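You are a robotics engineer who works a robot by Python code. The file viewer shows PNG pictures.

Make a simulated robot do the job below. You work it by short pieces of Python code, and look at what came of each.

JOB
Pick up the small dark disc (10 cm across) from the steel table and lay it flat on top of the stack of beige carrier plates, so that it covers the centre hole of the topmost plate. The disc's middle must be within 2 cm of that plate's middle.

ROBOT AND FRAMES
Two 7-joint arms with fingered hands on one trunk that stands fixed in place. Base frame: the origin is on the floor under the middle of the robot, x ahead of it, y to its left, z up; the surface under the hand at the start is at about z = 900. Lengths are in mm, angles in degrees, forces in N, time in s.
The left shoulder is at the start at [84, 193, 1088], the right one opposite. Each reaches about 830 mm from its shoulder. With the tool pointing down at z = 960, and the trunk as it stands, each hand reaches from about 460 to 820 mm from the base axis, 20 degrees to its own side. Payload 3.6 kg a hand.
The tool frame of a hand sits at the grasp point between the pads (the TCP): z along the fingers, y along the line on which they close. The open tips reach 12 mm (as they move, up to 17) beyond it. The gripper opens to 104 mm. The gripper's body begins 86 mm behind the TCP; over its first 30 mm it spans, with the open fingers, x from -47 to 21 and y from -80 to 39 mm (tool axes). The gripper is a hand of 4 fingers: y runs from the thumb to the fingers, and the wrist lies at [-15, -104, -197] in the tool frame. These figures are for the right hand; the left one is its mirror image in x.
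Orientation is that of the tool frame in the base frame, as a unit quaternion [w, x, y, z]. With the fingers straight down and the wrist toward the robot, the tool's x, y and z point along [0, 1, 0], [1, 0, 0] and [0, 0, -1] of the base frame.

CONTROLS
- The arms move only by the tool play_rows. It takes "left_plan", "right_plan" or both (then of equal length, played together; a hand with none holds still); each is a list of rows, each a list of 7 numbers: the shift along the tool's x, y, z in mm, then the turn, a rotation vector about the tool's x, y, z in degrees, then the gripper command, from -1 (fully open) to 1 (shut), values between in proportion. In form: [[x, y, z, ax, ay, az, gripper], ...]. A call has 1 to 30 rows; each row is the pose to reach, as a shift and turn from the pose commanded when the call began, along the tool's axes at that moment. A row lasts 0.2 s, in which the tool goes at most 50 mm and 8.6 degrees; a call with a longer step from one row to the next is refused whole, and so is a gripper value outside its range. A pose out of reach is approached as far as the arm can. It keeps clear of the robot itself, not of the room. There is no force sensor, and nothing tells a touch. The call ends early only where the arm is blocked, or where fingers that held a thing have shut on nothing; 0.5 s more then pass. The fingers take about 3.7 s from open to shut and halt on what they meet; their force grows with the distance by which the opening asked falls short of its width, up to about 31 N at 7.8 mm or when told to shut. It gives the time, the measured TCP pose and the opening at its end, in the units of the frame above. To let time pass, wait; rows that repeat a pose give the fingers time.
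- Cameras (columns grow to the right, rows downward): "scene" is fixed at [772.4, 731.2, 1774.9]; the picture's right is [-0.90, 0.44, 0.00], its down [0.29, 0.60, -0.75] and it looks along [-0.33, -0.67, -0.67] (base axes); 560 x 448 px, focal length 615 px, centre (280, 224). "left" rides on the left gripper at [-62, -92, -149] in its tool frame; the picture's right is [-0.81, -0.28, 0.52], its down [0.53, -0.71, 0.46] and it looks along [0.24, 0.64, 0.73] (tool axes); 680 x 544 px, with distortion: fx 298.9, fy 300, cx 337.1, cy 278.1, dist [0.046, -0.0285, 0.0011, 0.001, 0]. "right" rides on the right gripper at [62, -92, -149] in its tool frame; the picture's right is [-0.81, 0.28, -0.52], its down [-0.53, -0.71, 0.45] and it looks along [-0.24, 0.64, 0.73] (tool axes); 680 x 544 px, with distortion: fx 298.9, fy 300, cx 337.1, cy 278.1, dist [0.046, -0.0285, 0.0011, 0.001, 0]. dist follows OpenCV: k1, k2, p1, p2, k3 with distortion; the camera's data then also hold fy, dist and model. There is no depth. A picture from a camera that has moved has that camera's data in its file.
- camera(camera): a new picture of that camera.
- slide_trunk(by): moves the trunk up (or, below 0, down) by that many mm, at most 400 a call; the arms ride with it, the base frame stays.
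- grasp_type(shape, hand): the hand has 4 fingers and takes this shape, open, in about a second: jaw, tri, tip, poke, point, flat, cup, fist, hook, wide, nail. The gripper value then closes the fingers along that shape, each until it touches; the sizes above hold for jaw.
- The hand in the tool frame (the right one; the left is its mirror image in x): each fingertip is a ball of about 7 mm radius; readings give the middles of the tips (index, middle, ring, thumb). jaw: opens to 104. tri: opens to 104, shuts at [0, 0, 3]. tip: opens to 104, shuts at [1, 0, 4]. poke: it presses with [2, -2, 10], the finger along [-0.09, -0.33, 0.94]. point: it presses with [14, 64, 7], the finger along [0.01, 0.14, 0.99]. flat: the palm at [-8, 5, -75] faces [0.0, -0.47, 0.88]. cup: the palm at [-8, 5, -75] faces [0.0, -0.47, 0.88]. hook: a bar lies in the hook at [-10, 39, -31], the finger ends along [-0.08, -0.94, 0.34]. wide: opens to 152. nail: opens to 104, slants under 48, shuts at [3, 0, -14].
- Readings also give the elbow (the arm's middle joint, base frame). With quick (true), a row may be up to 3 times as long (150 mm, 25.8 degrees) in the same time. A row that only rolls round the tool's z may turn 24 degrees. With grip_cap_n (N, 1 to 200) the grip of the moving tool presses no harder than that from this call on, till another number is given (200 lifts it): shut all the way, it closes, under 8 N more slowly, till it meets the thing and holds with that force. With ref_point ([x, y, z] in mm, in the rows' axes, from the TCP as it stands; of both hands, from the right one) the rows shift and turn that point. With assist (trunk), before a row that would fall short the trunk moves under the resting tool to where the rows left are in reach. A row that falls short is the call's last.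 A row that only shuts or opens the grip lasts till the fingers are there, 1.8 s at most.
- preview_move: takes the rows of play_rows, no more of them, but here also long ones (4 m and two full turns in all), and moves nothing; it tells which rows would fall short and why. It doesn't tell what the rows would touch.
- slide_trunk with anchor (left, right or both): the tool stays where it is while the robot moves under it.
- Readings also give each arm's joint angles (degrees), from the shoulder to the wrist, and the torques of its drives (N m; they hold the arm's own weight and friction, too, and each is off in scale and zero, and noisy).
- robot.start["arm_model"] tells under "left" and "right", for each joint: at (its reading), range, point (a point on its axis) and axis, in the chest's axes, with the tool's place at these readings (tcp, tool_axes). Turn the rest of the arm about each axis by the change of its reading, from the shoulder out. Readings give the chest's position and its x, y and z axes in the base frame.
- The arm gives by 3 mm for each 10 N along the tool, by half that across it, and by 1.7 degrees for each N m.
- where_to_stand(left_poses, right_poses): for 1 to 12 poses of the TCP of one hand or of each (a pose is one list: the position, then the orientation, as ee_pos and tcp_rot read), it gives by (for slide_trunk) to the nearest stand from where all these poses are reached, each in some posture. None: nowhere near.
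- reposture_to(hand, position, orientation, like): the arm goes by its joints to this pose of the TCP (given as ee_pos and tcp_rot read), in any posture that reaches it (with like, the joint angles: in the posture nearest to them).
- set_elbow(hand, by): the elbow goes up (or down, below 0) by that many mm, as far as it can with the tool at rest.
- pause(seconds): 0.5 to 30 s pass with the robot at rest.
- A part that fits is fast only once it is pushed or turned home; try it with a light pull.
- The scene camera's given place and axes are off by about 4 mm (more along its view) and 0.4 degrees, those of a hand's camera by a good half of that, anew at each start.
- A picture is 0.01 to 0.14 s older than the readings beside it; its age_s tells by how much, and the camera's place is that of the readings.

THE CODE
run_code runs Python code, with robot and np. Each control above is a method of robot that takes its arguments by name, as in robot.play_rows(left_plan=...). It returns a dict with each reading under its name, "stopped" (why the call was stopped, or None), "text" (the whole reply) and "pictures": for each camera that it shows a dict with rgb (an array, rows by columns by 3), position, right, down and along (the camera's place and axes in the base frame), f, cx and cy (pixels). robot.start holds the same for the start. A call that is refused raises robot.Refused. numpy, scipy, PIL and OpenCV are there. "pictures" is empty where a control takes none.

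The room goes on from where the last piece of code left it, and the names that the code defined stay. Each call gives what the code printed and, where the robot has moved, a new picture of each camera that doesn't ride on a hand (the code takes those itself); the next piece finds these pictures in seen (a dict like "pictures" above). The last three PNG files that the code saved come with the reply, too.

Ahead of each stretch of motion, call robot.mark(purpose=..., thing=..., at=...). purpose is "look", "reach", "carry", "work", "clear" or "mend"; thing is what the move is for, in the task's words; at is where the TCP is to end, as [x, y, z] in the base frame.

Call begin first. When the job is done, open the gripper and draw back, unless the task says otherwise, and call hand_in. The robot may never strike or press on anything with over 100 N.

Request:
begin()

```text
The code runs in /workdir/runs/start0.
time: 0.0
left_ee_pos: [523.5, 109.5, 1088.6]
left_tcp_rot: [0.0, 0.707, 0.707, 0.0]
left_opening: 103.7
left_shape: jaw
left_fingertips: [[-6.3, 58.8, 3.1], [10.9, 58.5, 4.5], [28.3, 60.2, -0.1], [0.2, -59.5, 1.5]]
left_joint angles: [122.5, 32.3, -49.2, 109.4, 63.9, -115.2, 59.7]
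left_joint torques: [15.29, 0.59, 5.72, -0.7, -0.64, 0.32, -0.15]
left_elbow: [362.3, 339.8, 1103.9]
right_ee_pos: [489.0, -300.3, 1188.2]
right_tcp_rot: [0.001, 0.707, 0.707, 0.001]
right_opening: 103.6
right_shape: jaw
right_fingertips: [[5.9, 58.7, 3.5], [-11.3, 58.9, 4.7], [-28.0, 59.0, 0.4], [0.3, -58.8, 1.1]]
right_joint angles: [136.1, 55.5, -45.4, 97.2, -101.5, 115.2, -146.2]
right_joint torques: [10.71, -1.53, 4.0, -0.67, -0.33, -0.5, 0.03]
right_elbow: [268.6, -438.1, 1149.4]
trunk travel left (down, up): [-318.0, 218.0]
chest position: [66.5, 0.0, 1098.8]
chest axes: [[0.8355, -0.0003, -0.5495], [0.0004, 1.0, 0.0], [0.5495, -0.0002, 0.8355]]
at 0 s; pictures: scene
```

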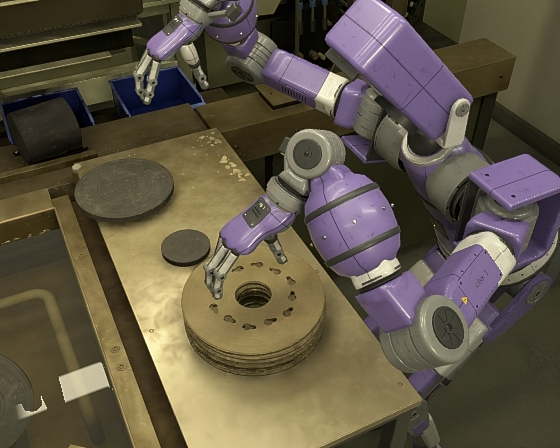

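```python
from PIL import Image
import cv2, json
print(robot.start.keys())
print(robot.start['arm_model'])
pics={}
for c in ['scene','left','right']:
    r=robot.camera(camera=c)
    p=r['pictures'][c]; pics[c]=p
    print(c,{k:v for k,v in p.items() if k!='rgb'})
    im=Image.fromarray(p['rgb'])
    s=3 if c=='scene' else 2
    im.resize((im.width*s,im.height*s),Image.BICUBIC).save(c+'0.png')
```

```text
dict_keys(['stopped', 'text', 'time', 'left_ee_pos', 'left_tcp_rot', 'left_opening', 'left_shape', 'left_fingertips', 'left_joint angles', 'left_joint torques', 'left_elbow', 'right_ee_pos', 'right_tcp_rot', 'right_opening', 'right_shape', 'right_fingertips', 'right_joint angles', 'right_joint torques', 'right_elbow', 'trunk travel left (down, up)', 'chest position', 'chest axes', 'pictures', 'arm_model'])
{'left': {'at': [122.49, 32.33, -49.17, 109.44, 63.86, -115.17, 59.67], 'range': [[-66.0, 170.0], [-23.0, 147.0], [-147.0, 147.0], [2.0, 144.0], [-164.0, 164.0], [-115.0, 115.0], [-172.0, 172.0]], 'point': [[20.0, 124.6, 0.0], [20.0, 192.6, 0.0], [86.7, 242.7, 42.5], [242.1, 340.8, 164.0], [238.8, 277.4, 236.9], [190.6, 124.4, 349.3], [242.3, 124.4, 330.7]], 'axis': [[0.0, -1.0, 0.0], [-0.5372, 0.0, 0.8435], [-0.7127, -0.5349, -0.4539], [0.7014, -0.5524, -0.4503], [0.2466, 0.7809, -0.5739], [-0.2914, -0.5051, -0.8124], [-0.9414, 0.0006, 0.3373]], 'slides': [False, False, False, False, False, False, False], 'tcp': [386.1, 109.3, 241.7], 'tool_axes': [[0.0005, 1.0, -0.0003], [0.8359, -0.0003, 0.5488], [0.5488, -0.0005, -0.8359]]}, 'right': {'at': [136.12, 55.48, -45.41, 97.23, -101.54, 115.16, -146.16], 'range': [[-66.0, 170.0], [-23.0, 147.0], [-147.0, 147.0], [2.0, 144.0], [-164.0, 164.0], [-115.0, 115.0], [-172.0, 172.0]], 'point': [[20.0, -124.6, 0.0], [20.0, -192.6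, 0.0], [56.8, -269.7, 38.2], [139.7, -437.9, 154.0], [137.0, -413.8, 247.5], [108.1, -315.1, 414.2], [159.9, -315.1, 395.7]], 'axis': [[0.0, -1.0, 0.0], [0.7208, 0.0, -0.6932], [0.3928, -0.8239, 0.4085], [-0.9142, -0.3979, 0.0767], [-0.148, 0.504, 0.8509], [-0.1868, 0.8307, -0.5245], [0.9419, -0.0002, -0.3358]], 'slides': [False, False, False, False, False, False, False], 'tcp': [303.8, -300.1, 306.9], 'tool_axes': [[0.0002, 1.0, 0.0], [0.835, -0.0002, 0.5502], [0.5502, -0.0001, -0.835]]}}
scene {'position': array([ 772.4,  731.2, 1774.9]), 'right': array([-0.8975,  0.4411,  0.    ]), 'down': array([ 0.2941,  0.5985, -0.7452]), 'along': array([-0.3287, -0.6688, -0.6668]), 'f': 615.4, 'cx': 280.0, 'cy': 224.0, 'age_s': 0.049}
left {'position': array([ 431. ,   48.1, 1237.6]), 'right': array([-0.2764, -0.8101, -0.5171]), 'down': array([-0.7127,  0.5337, -0.4553]), 'along': array([ 0.6448,  0.2426, -0.7248]), 'f': 298.9, 'cx': 337.1, 'cy': 278.1, 'fy': 300.0, 'dist': array([ 0.046 , -0.0285,  0.0011,  0.001 ,  0.    ]), 'model': 'radial', 'age_s': 0.046}
right {'position': array([ 396.1, -238.3, 1337.5]), 'right': array([ 0.2736, -0.8103,  0.5182]), 'down': array([-0.7131, -0.5324, -0.456 ]), 'along': array([ 0.6454, -0.2448, -0.7235]), 'f': 298.9, 'cx': 337.1, 'cy': 278.1, 'fy': 300.0, 'dist': array([ 0.046 , -0.0285,  0.0011,  0.001 ,  0.    ]), 'model': 'radial', 'age_s': 0.047}
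at 0 s; pictures: scene0.png, left0.png, right0.png
```

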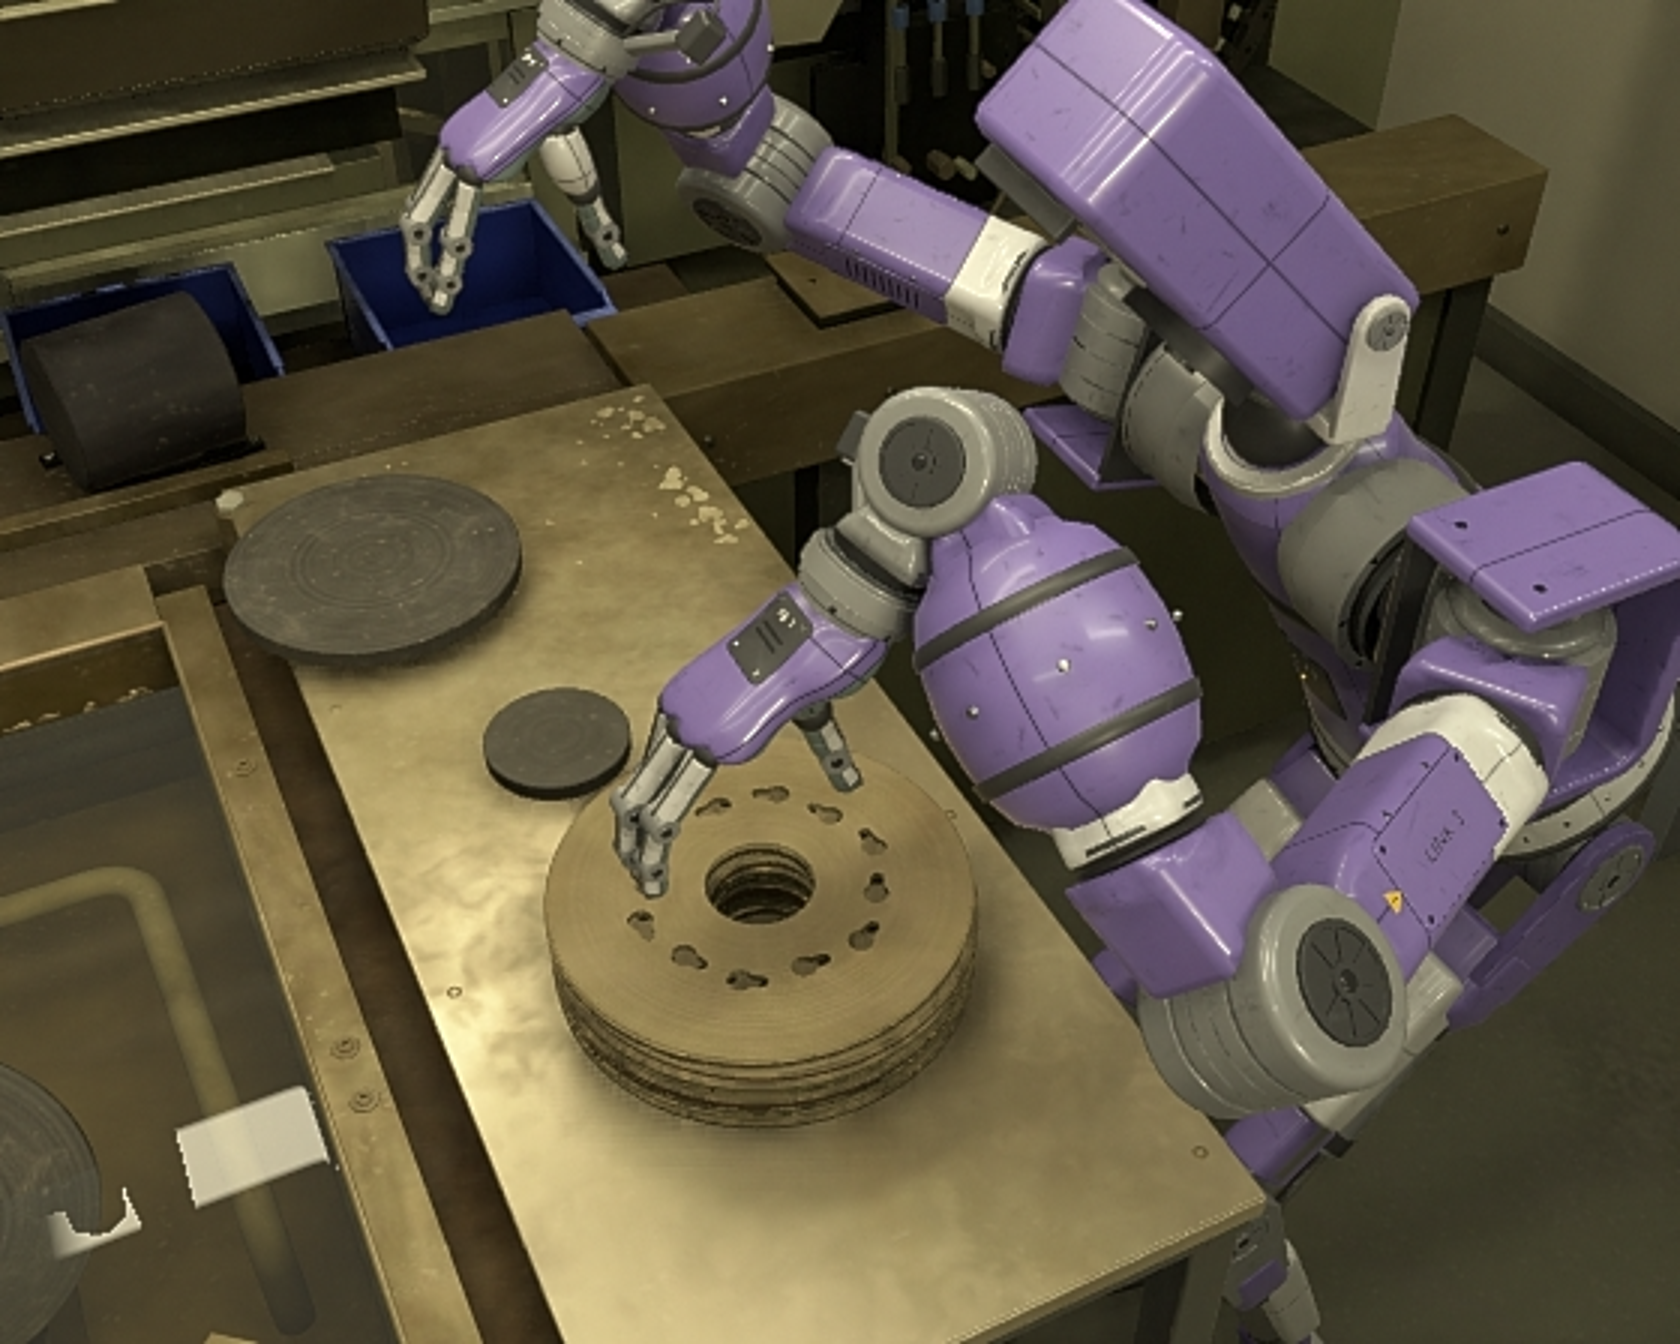

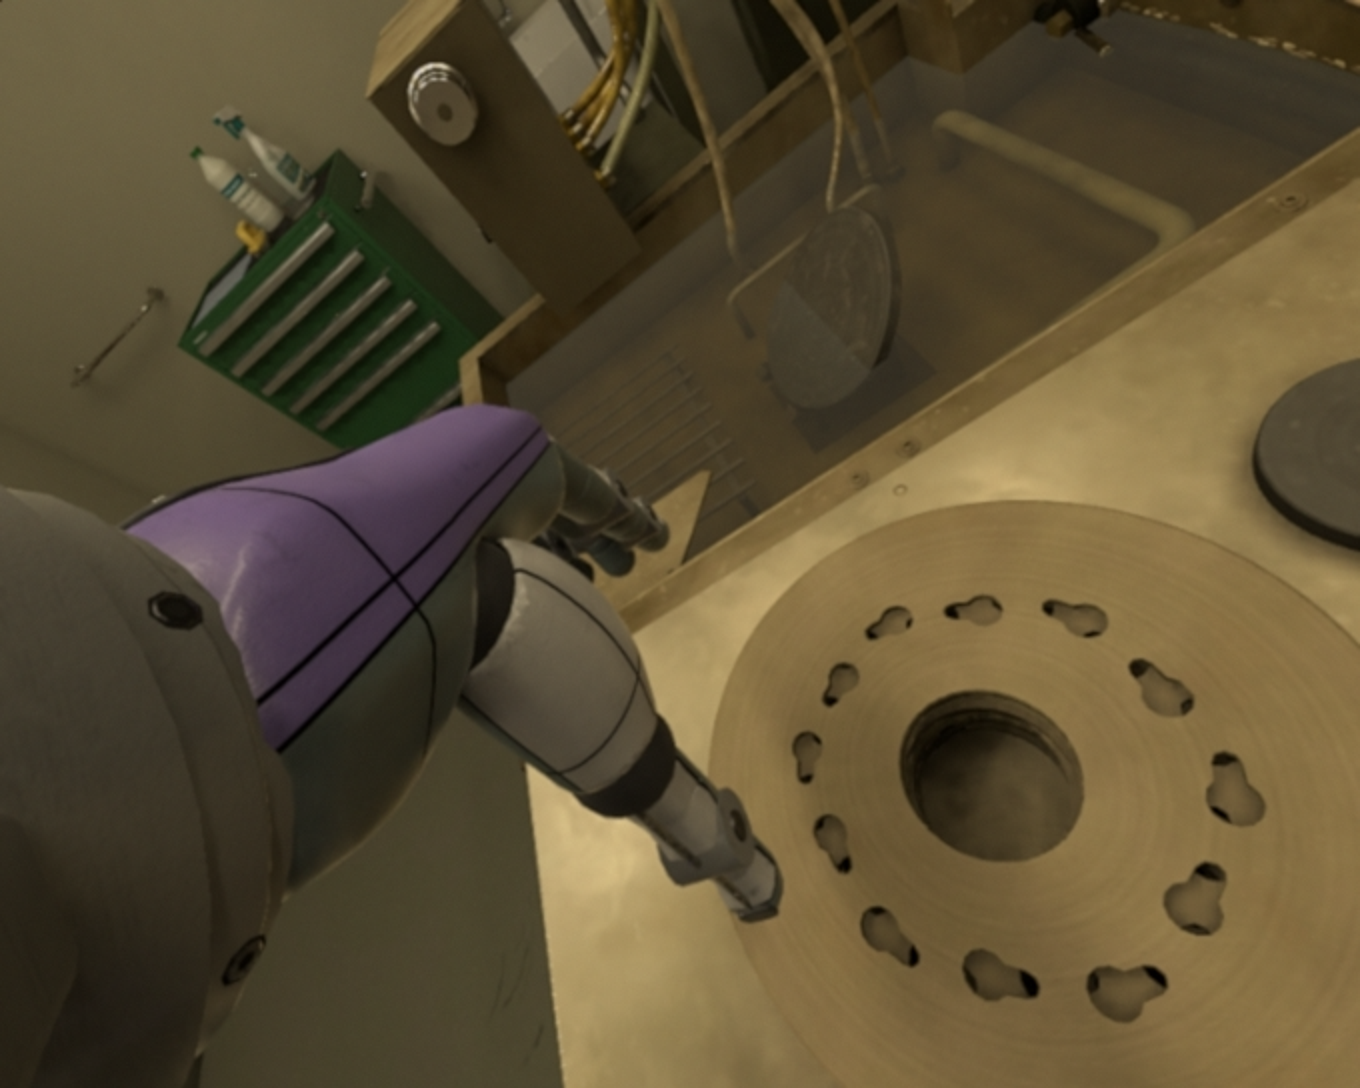

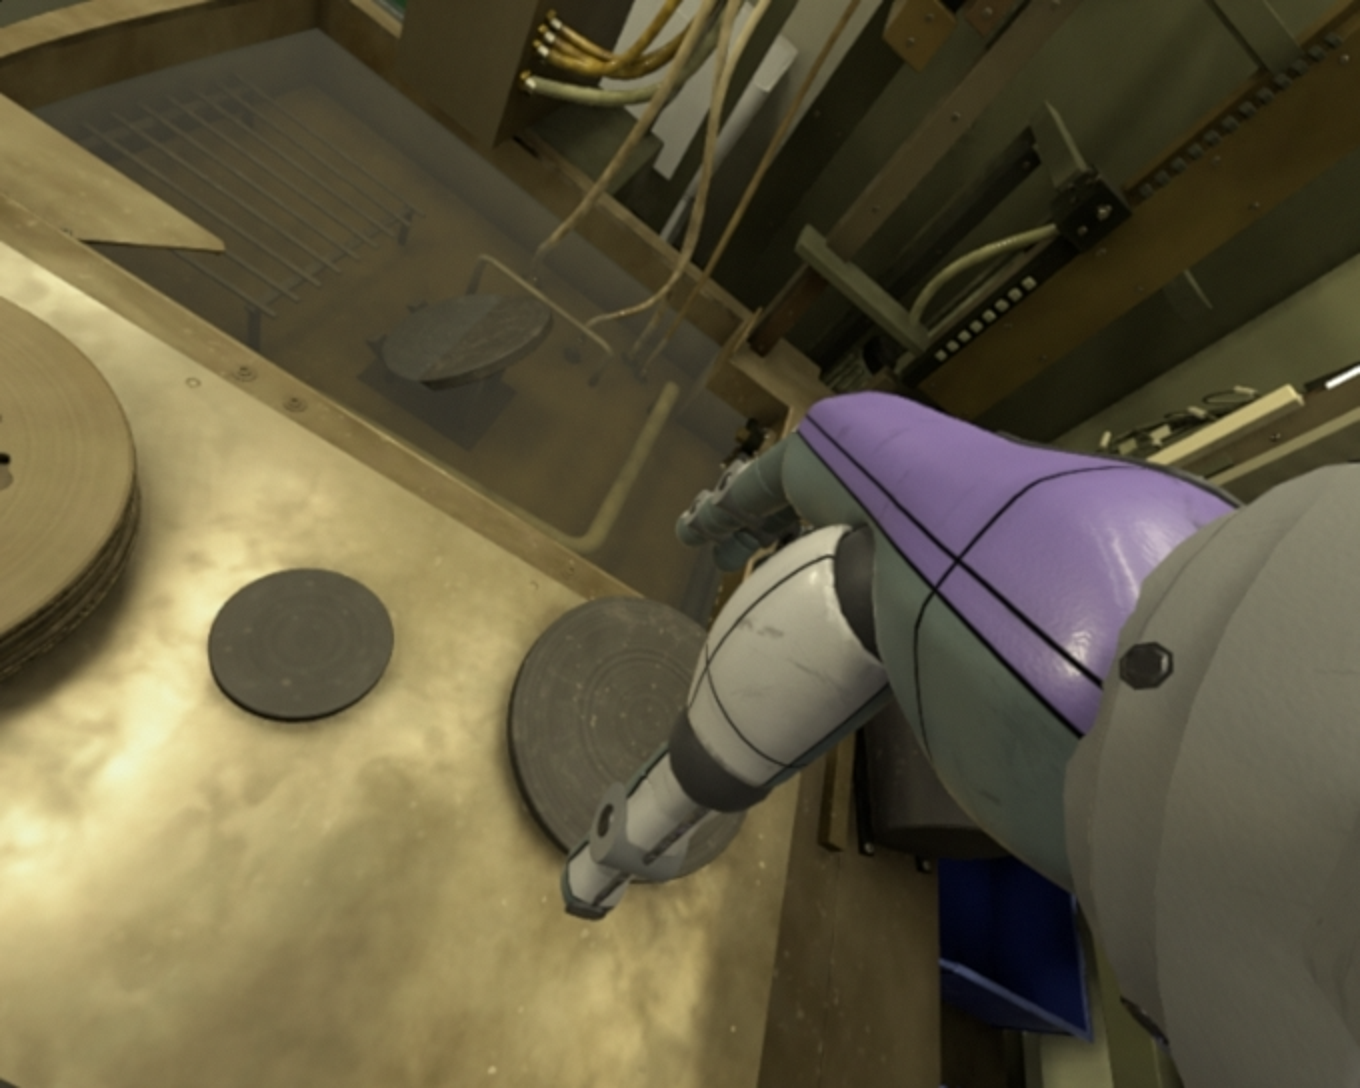

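```python
def ray(p,u,v):
    if 'dist' in p:
        K=np.array([[p['f'],0,p['cx']],[0,p['fy'],p['cy']],[0,0,1]])
        x,y=cv2.undistortPoints(np.array([[[u,v]]],float),K,np.array(p['dist']))[0,0]
    else:
        x,y=(u-p['cx'])/p['f'],(v-p['cy'])/p['f']
    d=x*np.array(p['right'])+y*np.array(p['down'])+np.array(p['along'])
    return np.array(p['position'],float),d/np.linalg.norm(d)
def proj(p,P):
    P=np.atleast_2d(P)-p['position']
    X=P@p['right'];Y=P@p['down'];Z=P@p['along']
    x=X/Z;y=Y/Z
    if 'dist' in p:
        k1,k2,p1,p2,k3=p['dist'];r2=x*x+y*y
        f=1+k1*r2+k2*r2**2+k3*r2**3
        x,y=x*f+2*p1*x*y+p2*(r2+2*x*x),y*f+p1*(r2+2*y*y)+2*p2*x*y
    return np.c_[p['f']*x+p['cx'],p.get('fy',p['f'])*y+p['cy']]
def atz(p,u,v,z):
    o,d=ray(p,u,v);return o+d*(z-o[2])/d[2]
def tri(rs):
    A=sum(np.eye(3)-np.outer(d,d) for o,d in rs);b=sum((np.eye(3)-np.outer(d,d))@o for o,d in rs)
    P=np.linalg.solve(A,b);return P,[np.linalg.norm(np.cross(P-o,d)) for o,d in rs]
S,L,R=pics['scene'],pics['left'],pics['right']
print('disc',tri([ray(S,557/3-.33,738/3-.33),ray(R,301/2-.25,642/2-.25)]))
print('hole',tri([ray(S,760/3-.33,882/3-.33),ray(L,992/2-.25,775/2-.25)]))
print('tablemark',tri([ray(S,454/3-.33,992/3-.33),ray(L,900/2-.25,490/2-.25),ray(R,193/2-.25,382/2-.25)]))
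print('screw',tri([ray(S,345/3-.33,1047/3-.33),ray(L,909/2-.25,446/2-.25),ray(R,295/2-.25,404/2-.25)]))
def crop(p,box,s,name):
    im=Image.fromarray(p['rgb']).crop(box);im.resize((im.width*s,im.height*s),Image.BICUBIC).save(name)
crop(S,(150,215,230,280),14,'a.png');crop(R,(90,270,210,375),9,'b.png');crop(L,(600,165,680,290),8,'c.png')
```

```text
disc (array([ 544.79905338, -167.77276214,  903.50717373]), [np.float64(1.1297454359423325), np.float64(1.129745435942392)])
hole (array([491.67449074,  50.75166401, 951.0941098 ]), [np.float64(0.08735096514939056), np.float64(0.0873509651493374)])
tablemark (array([673.76687566,   3.02249307, 896.69650238]), [np.float64(1.6372009911515981), np.float64(1.9264064060457269), np.float64(0.7053737478763347)])
screw (array([741.12092403, -29.0423137 , 844.44565933]), [np.float64(1.9634750172679287), np.float64(2.4224023092743887), np.float64(0.6117934661221966)])
at 0 s; pictures: a.png, b.png, c.png
```

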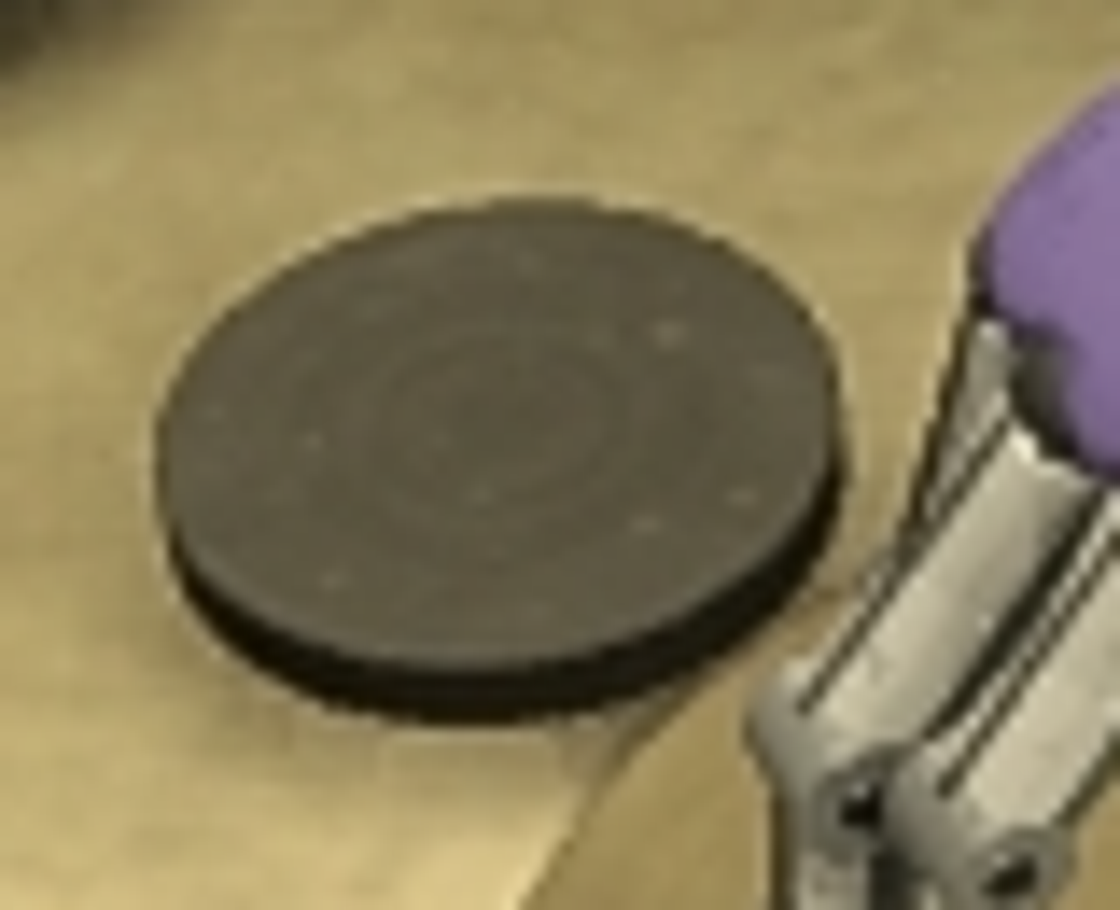

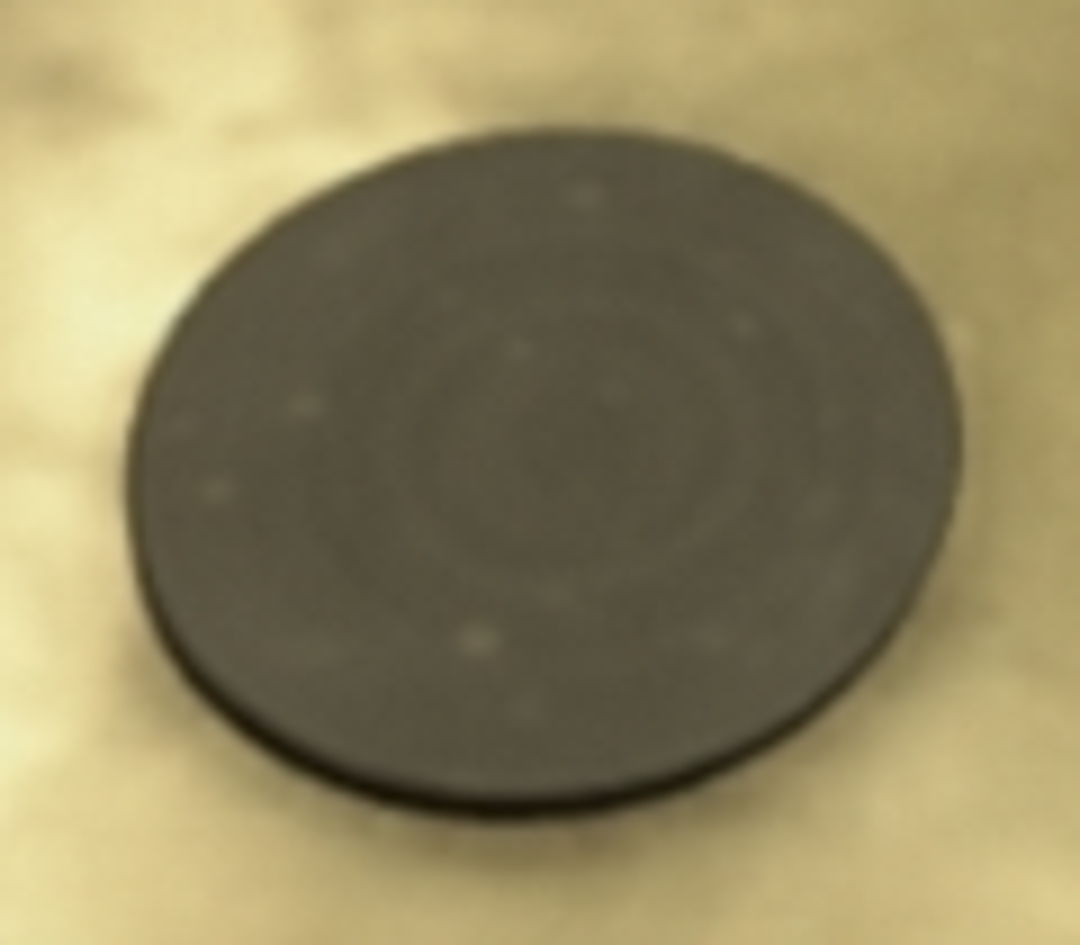

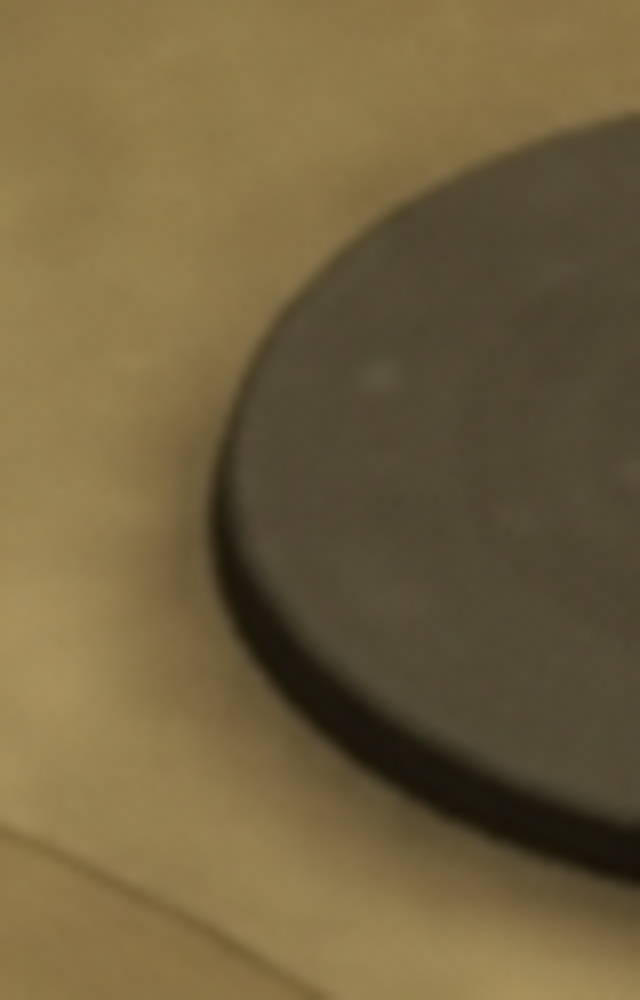

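```python
from scipy.ndimage import map_coordinates, gaussian_filter
from scipy.optimize import least_squares
from scipy.spatial.transform import Rotation as Rot
def circ(c,r,a): return np.c_[c[0]+r*np.cos(a),c[1]+r*np.sin(a),np.full(len(a),c[2])]
def edges(p,c,r,angs,sign,w=3.5,minG=3):
    g=gaussian_filter(p['rgb'].astype(float).mean(2),0.5);out=[]
    uv=proj(p,circ(c,r,angs));uv2=proj(p,circ(c,r,angs+.01));cc=proj(p,np.array(c,float))[0]
    for a,q,q2 in zip(angs,uv,uv2):
        t=q2-q;t/=np.linalg.norm(t);n=np.array([t[1],-t[0]])
        if n@(q-cc)<0:n=-n
        if not(5<q[0]<g.shape[1]-5 and 5<q[1]<g.shape[0]-5):continue
        s=np.arange(-w,w+.01,.1);pts=q+s[:,None]*n
        v=map_coordinates(g,[pts[:,1],pts[:,0]],order=3);d=np.gradient(v,.1)*sign
        i=d.argmax()
        if d[i]>minG and 0<i<len(s)-1:out.append(pts[i])
    return np.array(out)
def fitc(p,pts,z):
    P=np.array([atz(p,u,v,z) for u,v in pts])[:,:2]
    f=least_squares(lambda x:np.linalg.norm(P-x[:2],axis=1)-x[2],[*P.mean(0),50],loss='soft_l1',f_scale=.4)
    return f.x.round(1),np.std(f.fun).round(2)
def discedges(p,c,r=50,th=11):
    an=np.arctan2(*(p['position'][:2]-c[:2])[::-1])
    far=edges(p,c,r,an+np.radians(np.arange(100,261,5)),1)
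    near=edges(p,c,r,an+np.radians(np.arange(-60,61,5)),-1)
    bot=edges(p,c-np.array([0,0,th]),r,an+np.radians(np.arange(-70,71,5)),1)
    return far,near,bot
c=np.array([544.8,-167.8,905])
E={}
for n,p in pics.items():
    far,near,bot=discedges(p,c);E[n]=(far,near,bot)
    top=np.vstack([x for x in (far,near) if len(x)])
    print(n,len(far),len(near),len(bot))
    for z in (900,905,910,915): print('  top',z,fitc(p,top,z))
    for z in (890,895,900): print('  bot',z,fitc(p,bot,z))
```

```text
scene 33 25 29
  top 900 (array([ 544.5, -174.3,   49.7]), np.float64(0.37))
  top 905 (array([ 545.8, -169.1,   49.4]), np.float64(0.36))
  top 910 (array([ 547.1, -163.9,   49.1]), np.float64(0.36))
  top 915 (array([ 548.4, -158.8,   48.9]), np.float64(0.36))
  bot 890 (array([ 544.8, -171.8,   49.6]), np.float64(1.27))
  bot 895 (array([ 546.1, -166.7,   49.3]), np.float64(1.26))
  bot 900 (array([ 547.4, -161.6,   49. ]), np.float64(1.26))
left 3 0 8
  top 900 (array([ 542.7, -179. ,   58.7]), np.float64(0.0))
  top 905 (array([ 541.1, -175.6,   57.8]), np.float64(0.0))
  top 910 (array([ 539.4, -172.3,   56.9]), np.float64(0.0))
  top 915 (array([ 537.8, -168.9,   56.1]), np.float64(0.0))
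  bot 890 (array([ 544.4, -167.1,   47.1]), np.float64(0.9))
  bot 895 (array([ 542.8, -164. ,   46.4]), np.float64(0.89))
  bot 900 (array([ 541.2, -161. ,   45.7]), np.float64(0.87))
right 33 25 29
  top 900 (array([ 549. , -168.2,   51.2]), np.float64(0.3))
  top 905 (array([ 547.3, -169. ,   50.6]), np.float64(0.3))
  top 910 (array([ 545.5, -169.8,   50. ]), np.float64(0.3))
  top 915 (array([ 543.8, -170.6,   49.5]), np.float64(0.29))
  bot 890 (array([ 548.3, -168.6,   51.3]), np.float64(0.07))
  bot 895 (array([ 546.6, -169.4,   50.7]), np.float64(0.07))
  bot 900 (array([ 544.9, -170.1,   50.1]), np.float64(0.07))
at 0 s; pictures: none, as the robot has not moved
```

```python
h=np.array([491.7,50.8,951.])
for n,p,uv in (('L',L,(1020/2,500/2)),('L',L,(710/2,770/2)),('S',S,(545/3,905/3)),('S',S,(977/3,900/3)),('R',R,(135/2,460/2))):
    P=atz(p,*uv,951);print(n,P.round(1),np.linalg.norm(P-h).round(1))
print(np.linalg.norm(atz(L,1083/2,790/2,951)-h))
A=np.radians(np.arange(0,360,5))
for n in ('scene','left'):
    p=pics[n];e=edges(p,h,30.5,A,1,w=5);E['hole'+n]=e
    for z in (947,951,955):print(n,len(e),z,fitc(p,e,z))
def q2R(q): return Rot.from_quat([q[1],q[2],q[3],q[0]])
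def R2q(r): q=r.as_quat();return [q[3],q[0],q[1],q[2]]
Rdown=Rot.from_matrix(np.array([[0,1,0],[1,0,0],[0,0,-1.]]).T)
def row(p0,R0,p,Rr,g): return [*R0.inv().apply(np.array(p)-p0),*np.degrees((R0.inv()*Rr).as_rotvec()),g]
p0=np.array(robot.start['left_ee_pos']);R0=q2R(robot.start['left_tcp_rot'])
for yaw in (0,-15,-30):
    Rg=Rot.from_euler('z',yaw,degrees=True)*Rdown
    rows=[row(p0,R0,p,Rg,-.6) for p in ([540,-120,1030],[546,-170,960],[546,-170,908],[546,-170,990],[492,51,990],[492,51,962],[492,51,1060])]
    print(yaw,robot.preview_move(left_plan=[[float(x) for x in r] for r in rows])['text'])
```

```text
L [593.2 -30.8 951. ] 130.2
L [548.6 168.  951. ] 130.3
S [611.9  12.4 951. ] 126.2
S [382.6 120.8 951. ] 129.6
R [575.4 -43.8 951. ] 126.3
30.48927302670534
scene 71 947 (array([491.7,  49.7,  30.8]), np.float64(2.32))
scene 71 951 (array([493.1,  53. ,  30.7]), np.float64(2.3))
scene 71 955 (array([494.4,  56.3,  30.5]), np.float64(2.29))
left 60 947 (array([493.6,  51.2,  32.3]), np.float64(1.38))
left 60 951 (array([492.7,  51.1,  31.9]), np.float64(1.36))
left 60 955 (array([491.8,  51.1,  31.4]), np.float64(1.34))
0 every row is in reach
left fingertips at the last pose, as now bent (base frame): [[549.0, 45.0, 1057.0], [550.0, 62.0, 1056.0], [551.0, 79.0, 1060.0], [432.0, 51.0, 1058.0]]
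-15 every row is in reach
left fingertips at the last pose, as now bent (base frame): [[545.0, 30.0, 1057.0], [551.0, 46.0, 1056.0], [556.0, 62.0, 1060.0], [434.0, 66.0, 1058.0]]
-30 every row is in reach
left fingertips at the last pose, as now bent (base frame): [[538.0, 17.0, 1057.0], [547.0, 31.0, 1056.0], [557.0, 45.0, 1060.0], [440.0, 80.0, 1058.0]]
at 0 s; pictures: scene
```

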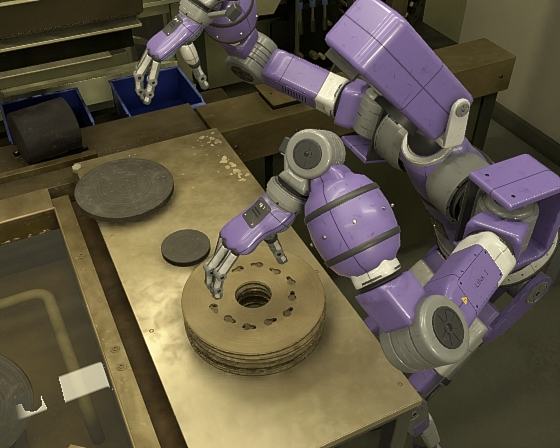

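```python
M=robot.start['arm_model']
def fk(hand,q,cp=None,ca=None):
    m=M[hand];cp=np.array(robot.start['chest position'] if cp is None else cp);CA=np.array(robot.start['chest axes'] if ca is None else ca).T
    Rr=np.eye(3);t=np.zeros(3);pts=[]
    for i in range(7):
        a=np.array(m['axis'][i]);a/=np.linalg.norm(a);p=np.array(m['point'][i])
        pts.append(CA@(Rr@p+t)+cp)
        Ri=Rot.from_rotvec(a*np.radians(q[i]-m['at'][i])).as_matrix()
        t=t+Rr@(p-Ri@p);Rr=Rr@Ri
    return CA@(Rr@np.array(m['tcp'])+t)+cp,Rot.from_matrix(CA@Rr@np.array(m['tool_axes']).T),np.array(pts)
def track(hand,q,p,Rg,**k):
    q=np.array(q,float);rg=np.array(M[hand]['range'])
    for it in range(60):
        P,Rr,_=fk(hand,q,**k);e=np.r_[p-P,300*(Rg*Rr.inv()).as_rotvec()]
        if np.linalg.norm(e)<.1:break
        J=np.zeros((6,7))
        for i in range(7):
            d=q.copy();d[i]+=.01;P2,R2,_=fk(hand,d,**k);J[:,i]=np.r_[P2-P,300*(R2*Rr.inv()).as_rotvec()]/.01
        e*=min(1,15/np.linalg.norm(e));q=np.clip(q+np.linalg.pinv(J)@e,rg[:,0],rg[:,1])
    return q
q0=M['left']['at'];print(fk('left',q0)[0],fk('left',q0)[2].round())
print(fk('right',M['right']['at'])[2].round())
for yaw in (0,-20,-40):
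    Rg=Rot.from_euler('z',yaw,degrees=True)*Rdown;q=q0
    for p in ([540,-120,1030],[546,-170,908],[492,51,962]):
        q=track('left',q,np.array(p,float),Rg);print(yaw,p,q.round(),fk('left',q)[2][3:].round().tolist())
```

```text
[ 521.94442  109.13583 1088.5784 ] [[  83.  125. 1088.]
 [  83.  193. 1088.]
 [ 162.  243. 1087.]
 [ 359.  341. 1103.]
 [ 396.  277. 1166.]
 [ 418.  124. 1286.]
 [ 451.  124. 1242.]]
[[  83. -125. 1088.]
 [  83. -193. 1088.]
 [ 135. -270. 1100.]
 [ 268. -438. 1151.]
 [ 317. -414. 1230.]
 [ 384. -315. 1385.]
 [ 417. -315. 1342.]]
0 [540, -120, 1030] [ 124.   -2.  -65.   85.   50. -108.   72.] [[394.0, 155.0, 1106.0], [427.0, 72.0, 1145.0], [436.0, -105.0, 1227.0], [469.0, -105.0, 1183.0]]
0 [546, -170, 908] [114.  -8. -76.  79.  40. -97.  77.] [[386.0, 122.0, 1044.0], [423.0, 35.0, 1060.0], [442.0, -155.0, 1105.0], [475.0, -155.0, 1061.0]]
0 [492, 51, 962] [ 112.   31.  -63.  123.   54. -109.   76.] [[361.0, 330.0, 1044.0], [390.0, 246.0, 1082.0], [388.0, 66.0, 1159.0], [421.0, 66.0, 1115.0]]
-20 [540, -120, 1030] [122.   3. -62.  89.  54. -99.  54.] [[396.0, 182.0, 1094.0], [432.0, 102.0, 1136.0], [447.0, -70.0, 1227.0], [478.0, -81.0, 1183.0]]
-20 [546, -170, 908] [111.  -2. -72.  84.  43. -88.  58.] [[389.0, 152.0, 1031.0], [429.0, 66.0, 1050.0], [453.0, -120.0, 1105.0], [484.0, -131.0, 1061.0]]
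-20 [492, 51, 962] [109.  36. -58. 123.  59. -96.  55.] [[345.0, 356.0, 1034.0], [382.0, 277.0, 1075.0], [399.0, 101.0, 1159.0], [430.0, 90.0, 1115.0]]
-40 [540, -120, 1030] [119.   6. -58.  88.  62. -91.  33.] [[397.0, 198.0, 1082.0], [440.0, 124.0, 1127.0], [470.0, -41.0, 1227.0], [495.0, -63.0, 1183.0]]
-40 [546, -170, 908] [109.   1. -68.  84.  50. -79.  36.] [[388.0, 171.0, 1019.0], [435.0, 89.0, 1041.0], [476.0, -91.0, 1105.0], [501.0, -113.0, 1061.0]]
-40 [492, 51, 962] [105.  39. -53. 120.  68. -87.  32.] [[334.0, 369.0, 1023.0], [381.0, 297.0, 1066.0], [422.0, 130.0, 1159.0], [447.0, 108.0, 1115.0]]
at 0 s; pictures: none, as the robot has not moved
```

```python
print('big disc',atz(S,373/3,563/3,910),atz(S,400/3,652/3,910))
print('table corners',atz(S,648/3,385/3,897),atz(S,1265/3,1197/3,897),atz(S,225/3,500/3,897))
def Ry(yaw): return Rot.from_euler('z',yaw,degrees=True)*Rdown
for yaw in (0,15):
    q=M['right']['at']
    for p in ([540,-190,1030],[546,-170,908],[492,51,962],[480,0,1060]):
        q=track('right',q,np.array(p,float),Ry(yaw));print(yaw,p,q.round(),fk('right',q)[2][3:6].round().tolist())
cmd={h_:[np.array(robot.start[h_+'_ee_pos']),q2R(robot.start[h_+'_tcp_rot']),-1.] for h_ in ('left','right')}
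from scipy.special import comb
def plan(hand,ctrl,Rg,g,n):
    p0,R0,g0=cmd[hand];C=np.vstack([p0,ctrl]);k=len(C)-1
    t=np.linspace(0,1,400);B=sum(comb(k,i)*(t**i*(1-t)**(k-i))[:,None]*C[i] for i in range(k+1))
    sl=np.r_[0,np.cumsum(np.linalg.norm(np.diff(B,axis=0),axis=1))]+t*1e-6
    rv=(R0.inv()*Rg).as_rotvec();rows=[]
    for i in range(1,n+1):
        u=i/n;s=.5-.5*np.cos(np.pi*u)
        p=np.array([np.interp(s*sl[-1],sl,B[:,j]) for j in range(3)])
        rows.append([float(x) for x in row(p0,R0,p,R0*Rot.from_rotvec(rv*s),g0+(g-g0)*min(1,u*1.3))])
    return rows,[C[-1].astype(float),Rg,g]
Rg=Ry(10)*Rot.from_rotvec(np.radians([-1.5,1.5,0]))
print(Rg.apply(np.array(robot.start['right_fingertips'])).round(1))
rr,rn=plan('right',[[544,-175,1090],[545,-166,955]],Rg,-.62,11)
lr,ln=plan('left',[[505,270,1085]],cmd['left'][1],-1,11)
print(robot.preview_move(left_plan=lr,right_plan=rr)['text'])
q=track('left',M['left']['at'],ln[0],ln[1]);print(q.round(),fk('left',q)[2][3:6].round())
```

```text
big disc [ 607.08762688 -401.59739917  910.        ] [ 617.48440583 -293.46761381  910.        ]
table corners [ 324.52080515 -555.82084328  897.        ] [321.14262763 334.50298522 897.        ] [ 688.44561617 -549.55035938  897.        ]
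0 [540, -190, 1030] [ 117.   50.  -54.  113. -114.  100. -127.] [[303.0, -416.0, 1080.0], [362.0, -358.0, 1130.0], [436.0, -205.0, 1227.0]]
0 [546, -170, 908] [ 103.   51.  -62.  118. -128.   88. -121.] [[291.0, -419.0, 1026.0], [357.0, -352.0, 1049.0], [442.0, -185.0, 1105.0]]
0 [492, 51, 962] [ 115.   12.  -68.  111. -131.  112.  -98.] [[392.0, -233.0, 1052.0], [410.0, -144.0, 1086.0], [388.0, 36.0, 1159.0]]
0 [480, 0, 1060] [ 128.   19.  -61.  113. -114.  115. -100.] [[384.0, -272.0, 1125.0], [400.0, -190.0, 1172.0], [376.0, -15.0, 1257.0]]
15 [540, -190, 1030] [ 114.   52.  -51.  111. -108.   93. -144.] [[293.0, -425.0, 1073.0], [357.0, -374.0, 1125.0], [443.0, -232.0, 1227.0]]
15 [546, -170, 908] [ 100.   54.  -58.  116. -121.   80. -139.] [[278.0, -429.0, 1021.0], [349.0, -369.0, 1046.0], [449.0, -212.0, 1105.0]]
15 [492, 51, 962] [ 113.   16.  -65.  113. -128.  103. -113.] [[387.0, -256.0, 1044.0], [409.0, -169.0, 1080.0], [395.0, 9.0, 1159.0]]
15 [480, 0, 1060] [ 122.   21.  -54.  114. -115.  111. -117.] [[383.0, -282.0, 1097.0], [402.0, -206.0, 1152.0], [383.0, -42.0, 1257.0]]
[[ 56.8  16.1  -1.8]
 [ 60.1  -0.8  -3.5]
 [ 63.  -17.3   0.4]
 [-57.9  -9.9  -2.6]]
every row is in reach
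left fingertips at the last pose, as now bent (base frame): [[562.0, 264.0, 1082.0], [563.0, 281.0, 1081.0], [564.0, 298.0, 1085.0], [445.0, 270.0, 1083.0]]
right fingertips at the last pose, as now bent (base frame): [[601.0, -150.0, 953.0], [605.0, -166.0, 952.0], [608.0, -183.0, 956.0], [487.0, -176.0, 951.0]]
[ 114.   58.  -38.  112.   72. -108.   41.] [[ 267.  446. 1082.]
 [ 325.  408. 1150.]
 [ 401.  285. 1282.]]
at 0 s; pictures: scene
```

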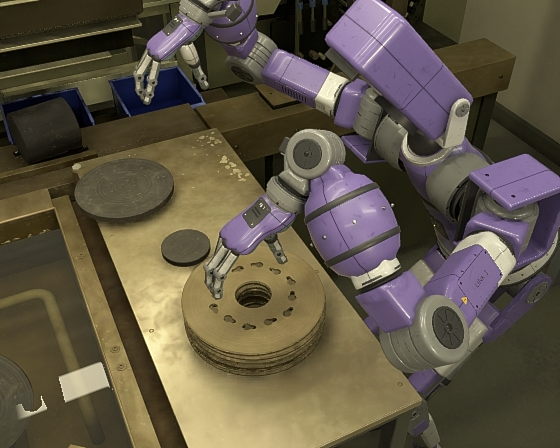

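```python
Rg=Ry(15)*Rot.from_rotvec(np.radians([-1.2,-1.5,0]))
print(Rg.apply(np.array(robot.start['right_fingertips'])).round(1))
disc=np.array([546.,-169.3,907.])
pre=disc+Rg.apply([4,0,0]);pre[2]=945
robot.mark(purpose='reach',thing='small dark disc',at=[float(pre[0]),float(pre[1]),908.])
r=robot.grasp_type(shape='wide',hand='right');print(r['right_fingertips'],r['right_opening'])
rr,rn=plan('right',[[pre[0],pre[1],1080],pre],Rg,-.68,11)
lr,ln=plan('left',[[505,260,1085]],cmd['left'][1],-1,11)
r=robot.play_rows(left_plan=lr,right_plan=rr);cmd['right']=rn;cmd['left']=ln
print(pre,R2q(Rg));print(r['text'])
def snap():
    return {c:robot.camera(camera=c)['pictures'][c] for c in ('scene','left','right')}
P1=snap()
crop(P1['right'],(0,0,680,544),2,'a.png');crop(P1['left'],(0,0,680,544),2,'b.png');crop(P1['scene'],(120,140,300,300),6,'c.png')
```

```text
[[ 55.3  20.8  -2.4]
 [ 59.9   4.3  -3.2]
 [ 64.2 -11.8   1.6]
 [-56.8 -15.   -2.3]]
[[5.5, 82.2, -13.5], [-11.0, 81.7, -12.0], [-28.5, 81.8, -15.9], [-1.7, -83.4, -14.8]] 150.0
[ 544.96613773 -165.43733684  945.        ] [np.float64(0.016759120779087918), np.float64(0.6086758971180648), np.float64(0.7932418729611453), np.float64(0.00033929238909960474)]
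time: 3.6
left_ee_pos: [503.8, 260.6, 1085.0]
left_tcp_rot: [0.001, 0.708, 0.706, -0.001]
left_opening: 103.7
left_shape: jaw
left_fingertips: [[-6.3, 58.8, 3.1], [10.9, 58.5, 4.5], [28.3, 60.2, -0.1], [0.2, -59.5, 1.5]]
left_joint angles: [127.3, 62.3, -55.5, 113.1, 78.1, -99.7, 45.3]
left_joint torques: [12.06, -0.6, 5.95, -1.46, -0.59, 0.38, -0.13]
left_elbow: [249.4, 458.8, 1114.1]
right_ee_pos: [544.6, -165.4, 944.3]
right_tcp_rot: [0.016, 0.608, 0.794, -0.002]
right_opening: 128.4
right_shape: wide
right_fingertips: [[5.6, 70.0, -3.9], [-10.8, 70.8, -2.9], [-26.8, 71.8, -7.4], [0.9, -71.0, -5.3]]
right_joint angles: [112.9, 54.6, -66.7, 117.1, -116.5, 79.8, -135.6]
right_joint torques: [12.04, 2.23, 6.36, -0.18, -0.56, -0.52, 0.06]
right_elbow: [286.5, -432.8, 1062.9]
left joints allow a turn about the tool's z of: [120.0, -80.0]
right joints allow a turn about the tool's z of: [310.0, -20.0]
trunk travel left (down, up): [-318.0, 218.0]
chest position: [66.6, 0.0, 1098.4]
chest axes: [[0.8353, 0.0, -0.5498], [0.0, 1.0, 0.0], [0.5498, 0.0, 0.8353]]
at 4 s; pictures: scene, a.png, b.png, c.png
```

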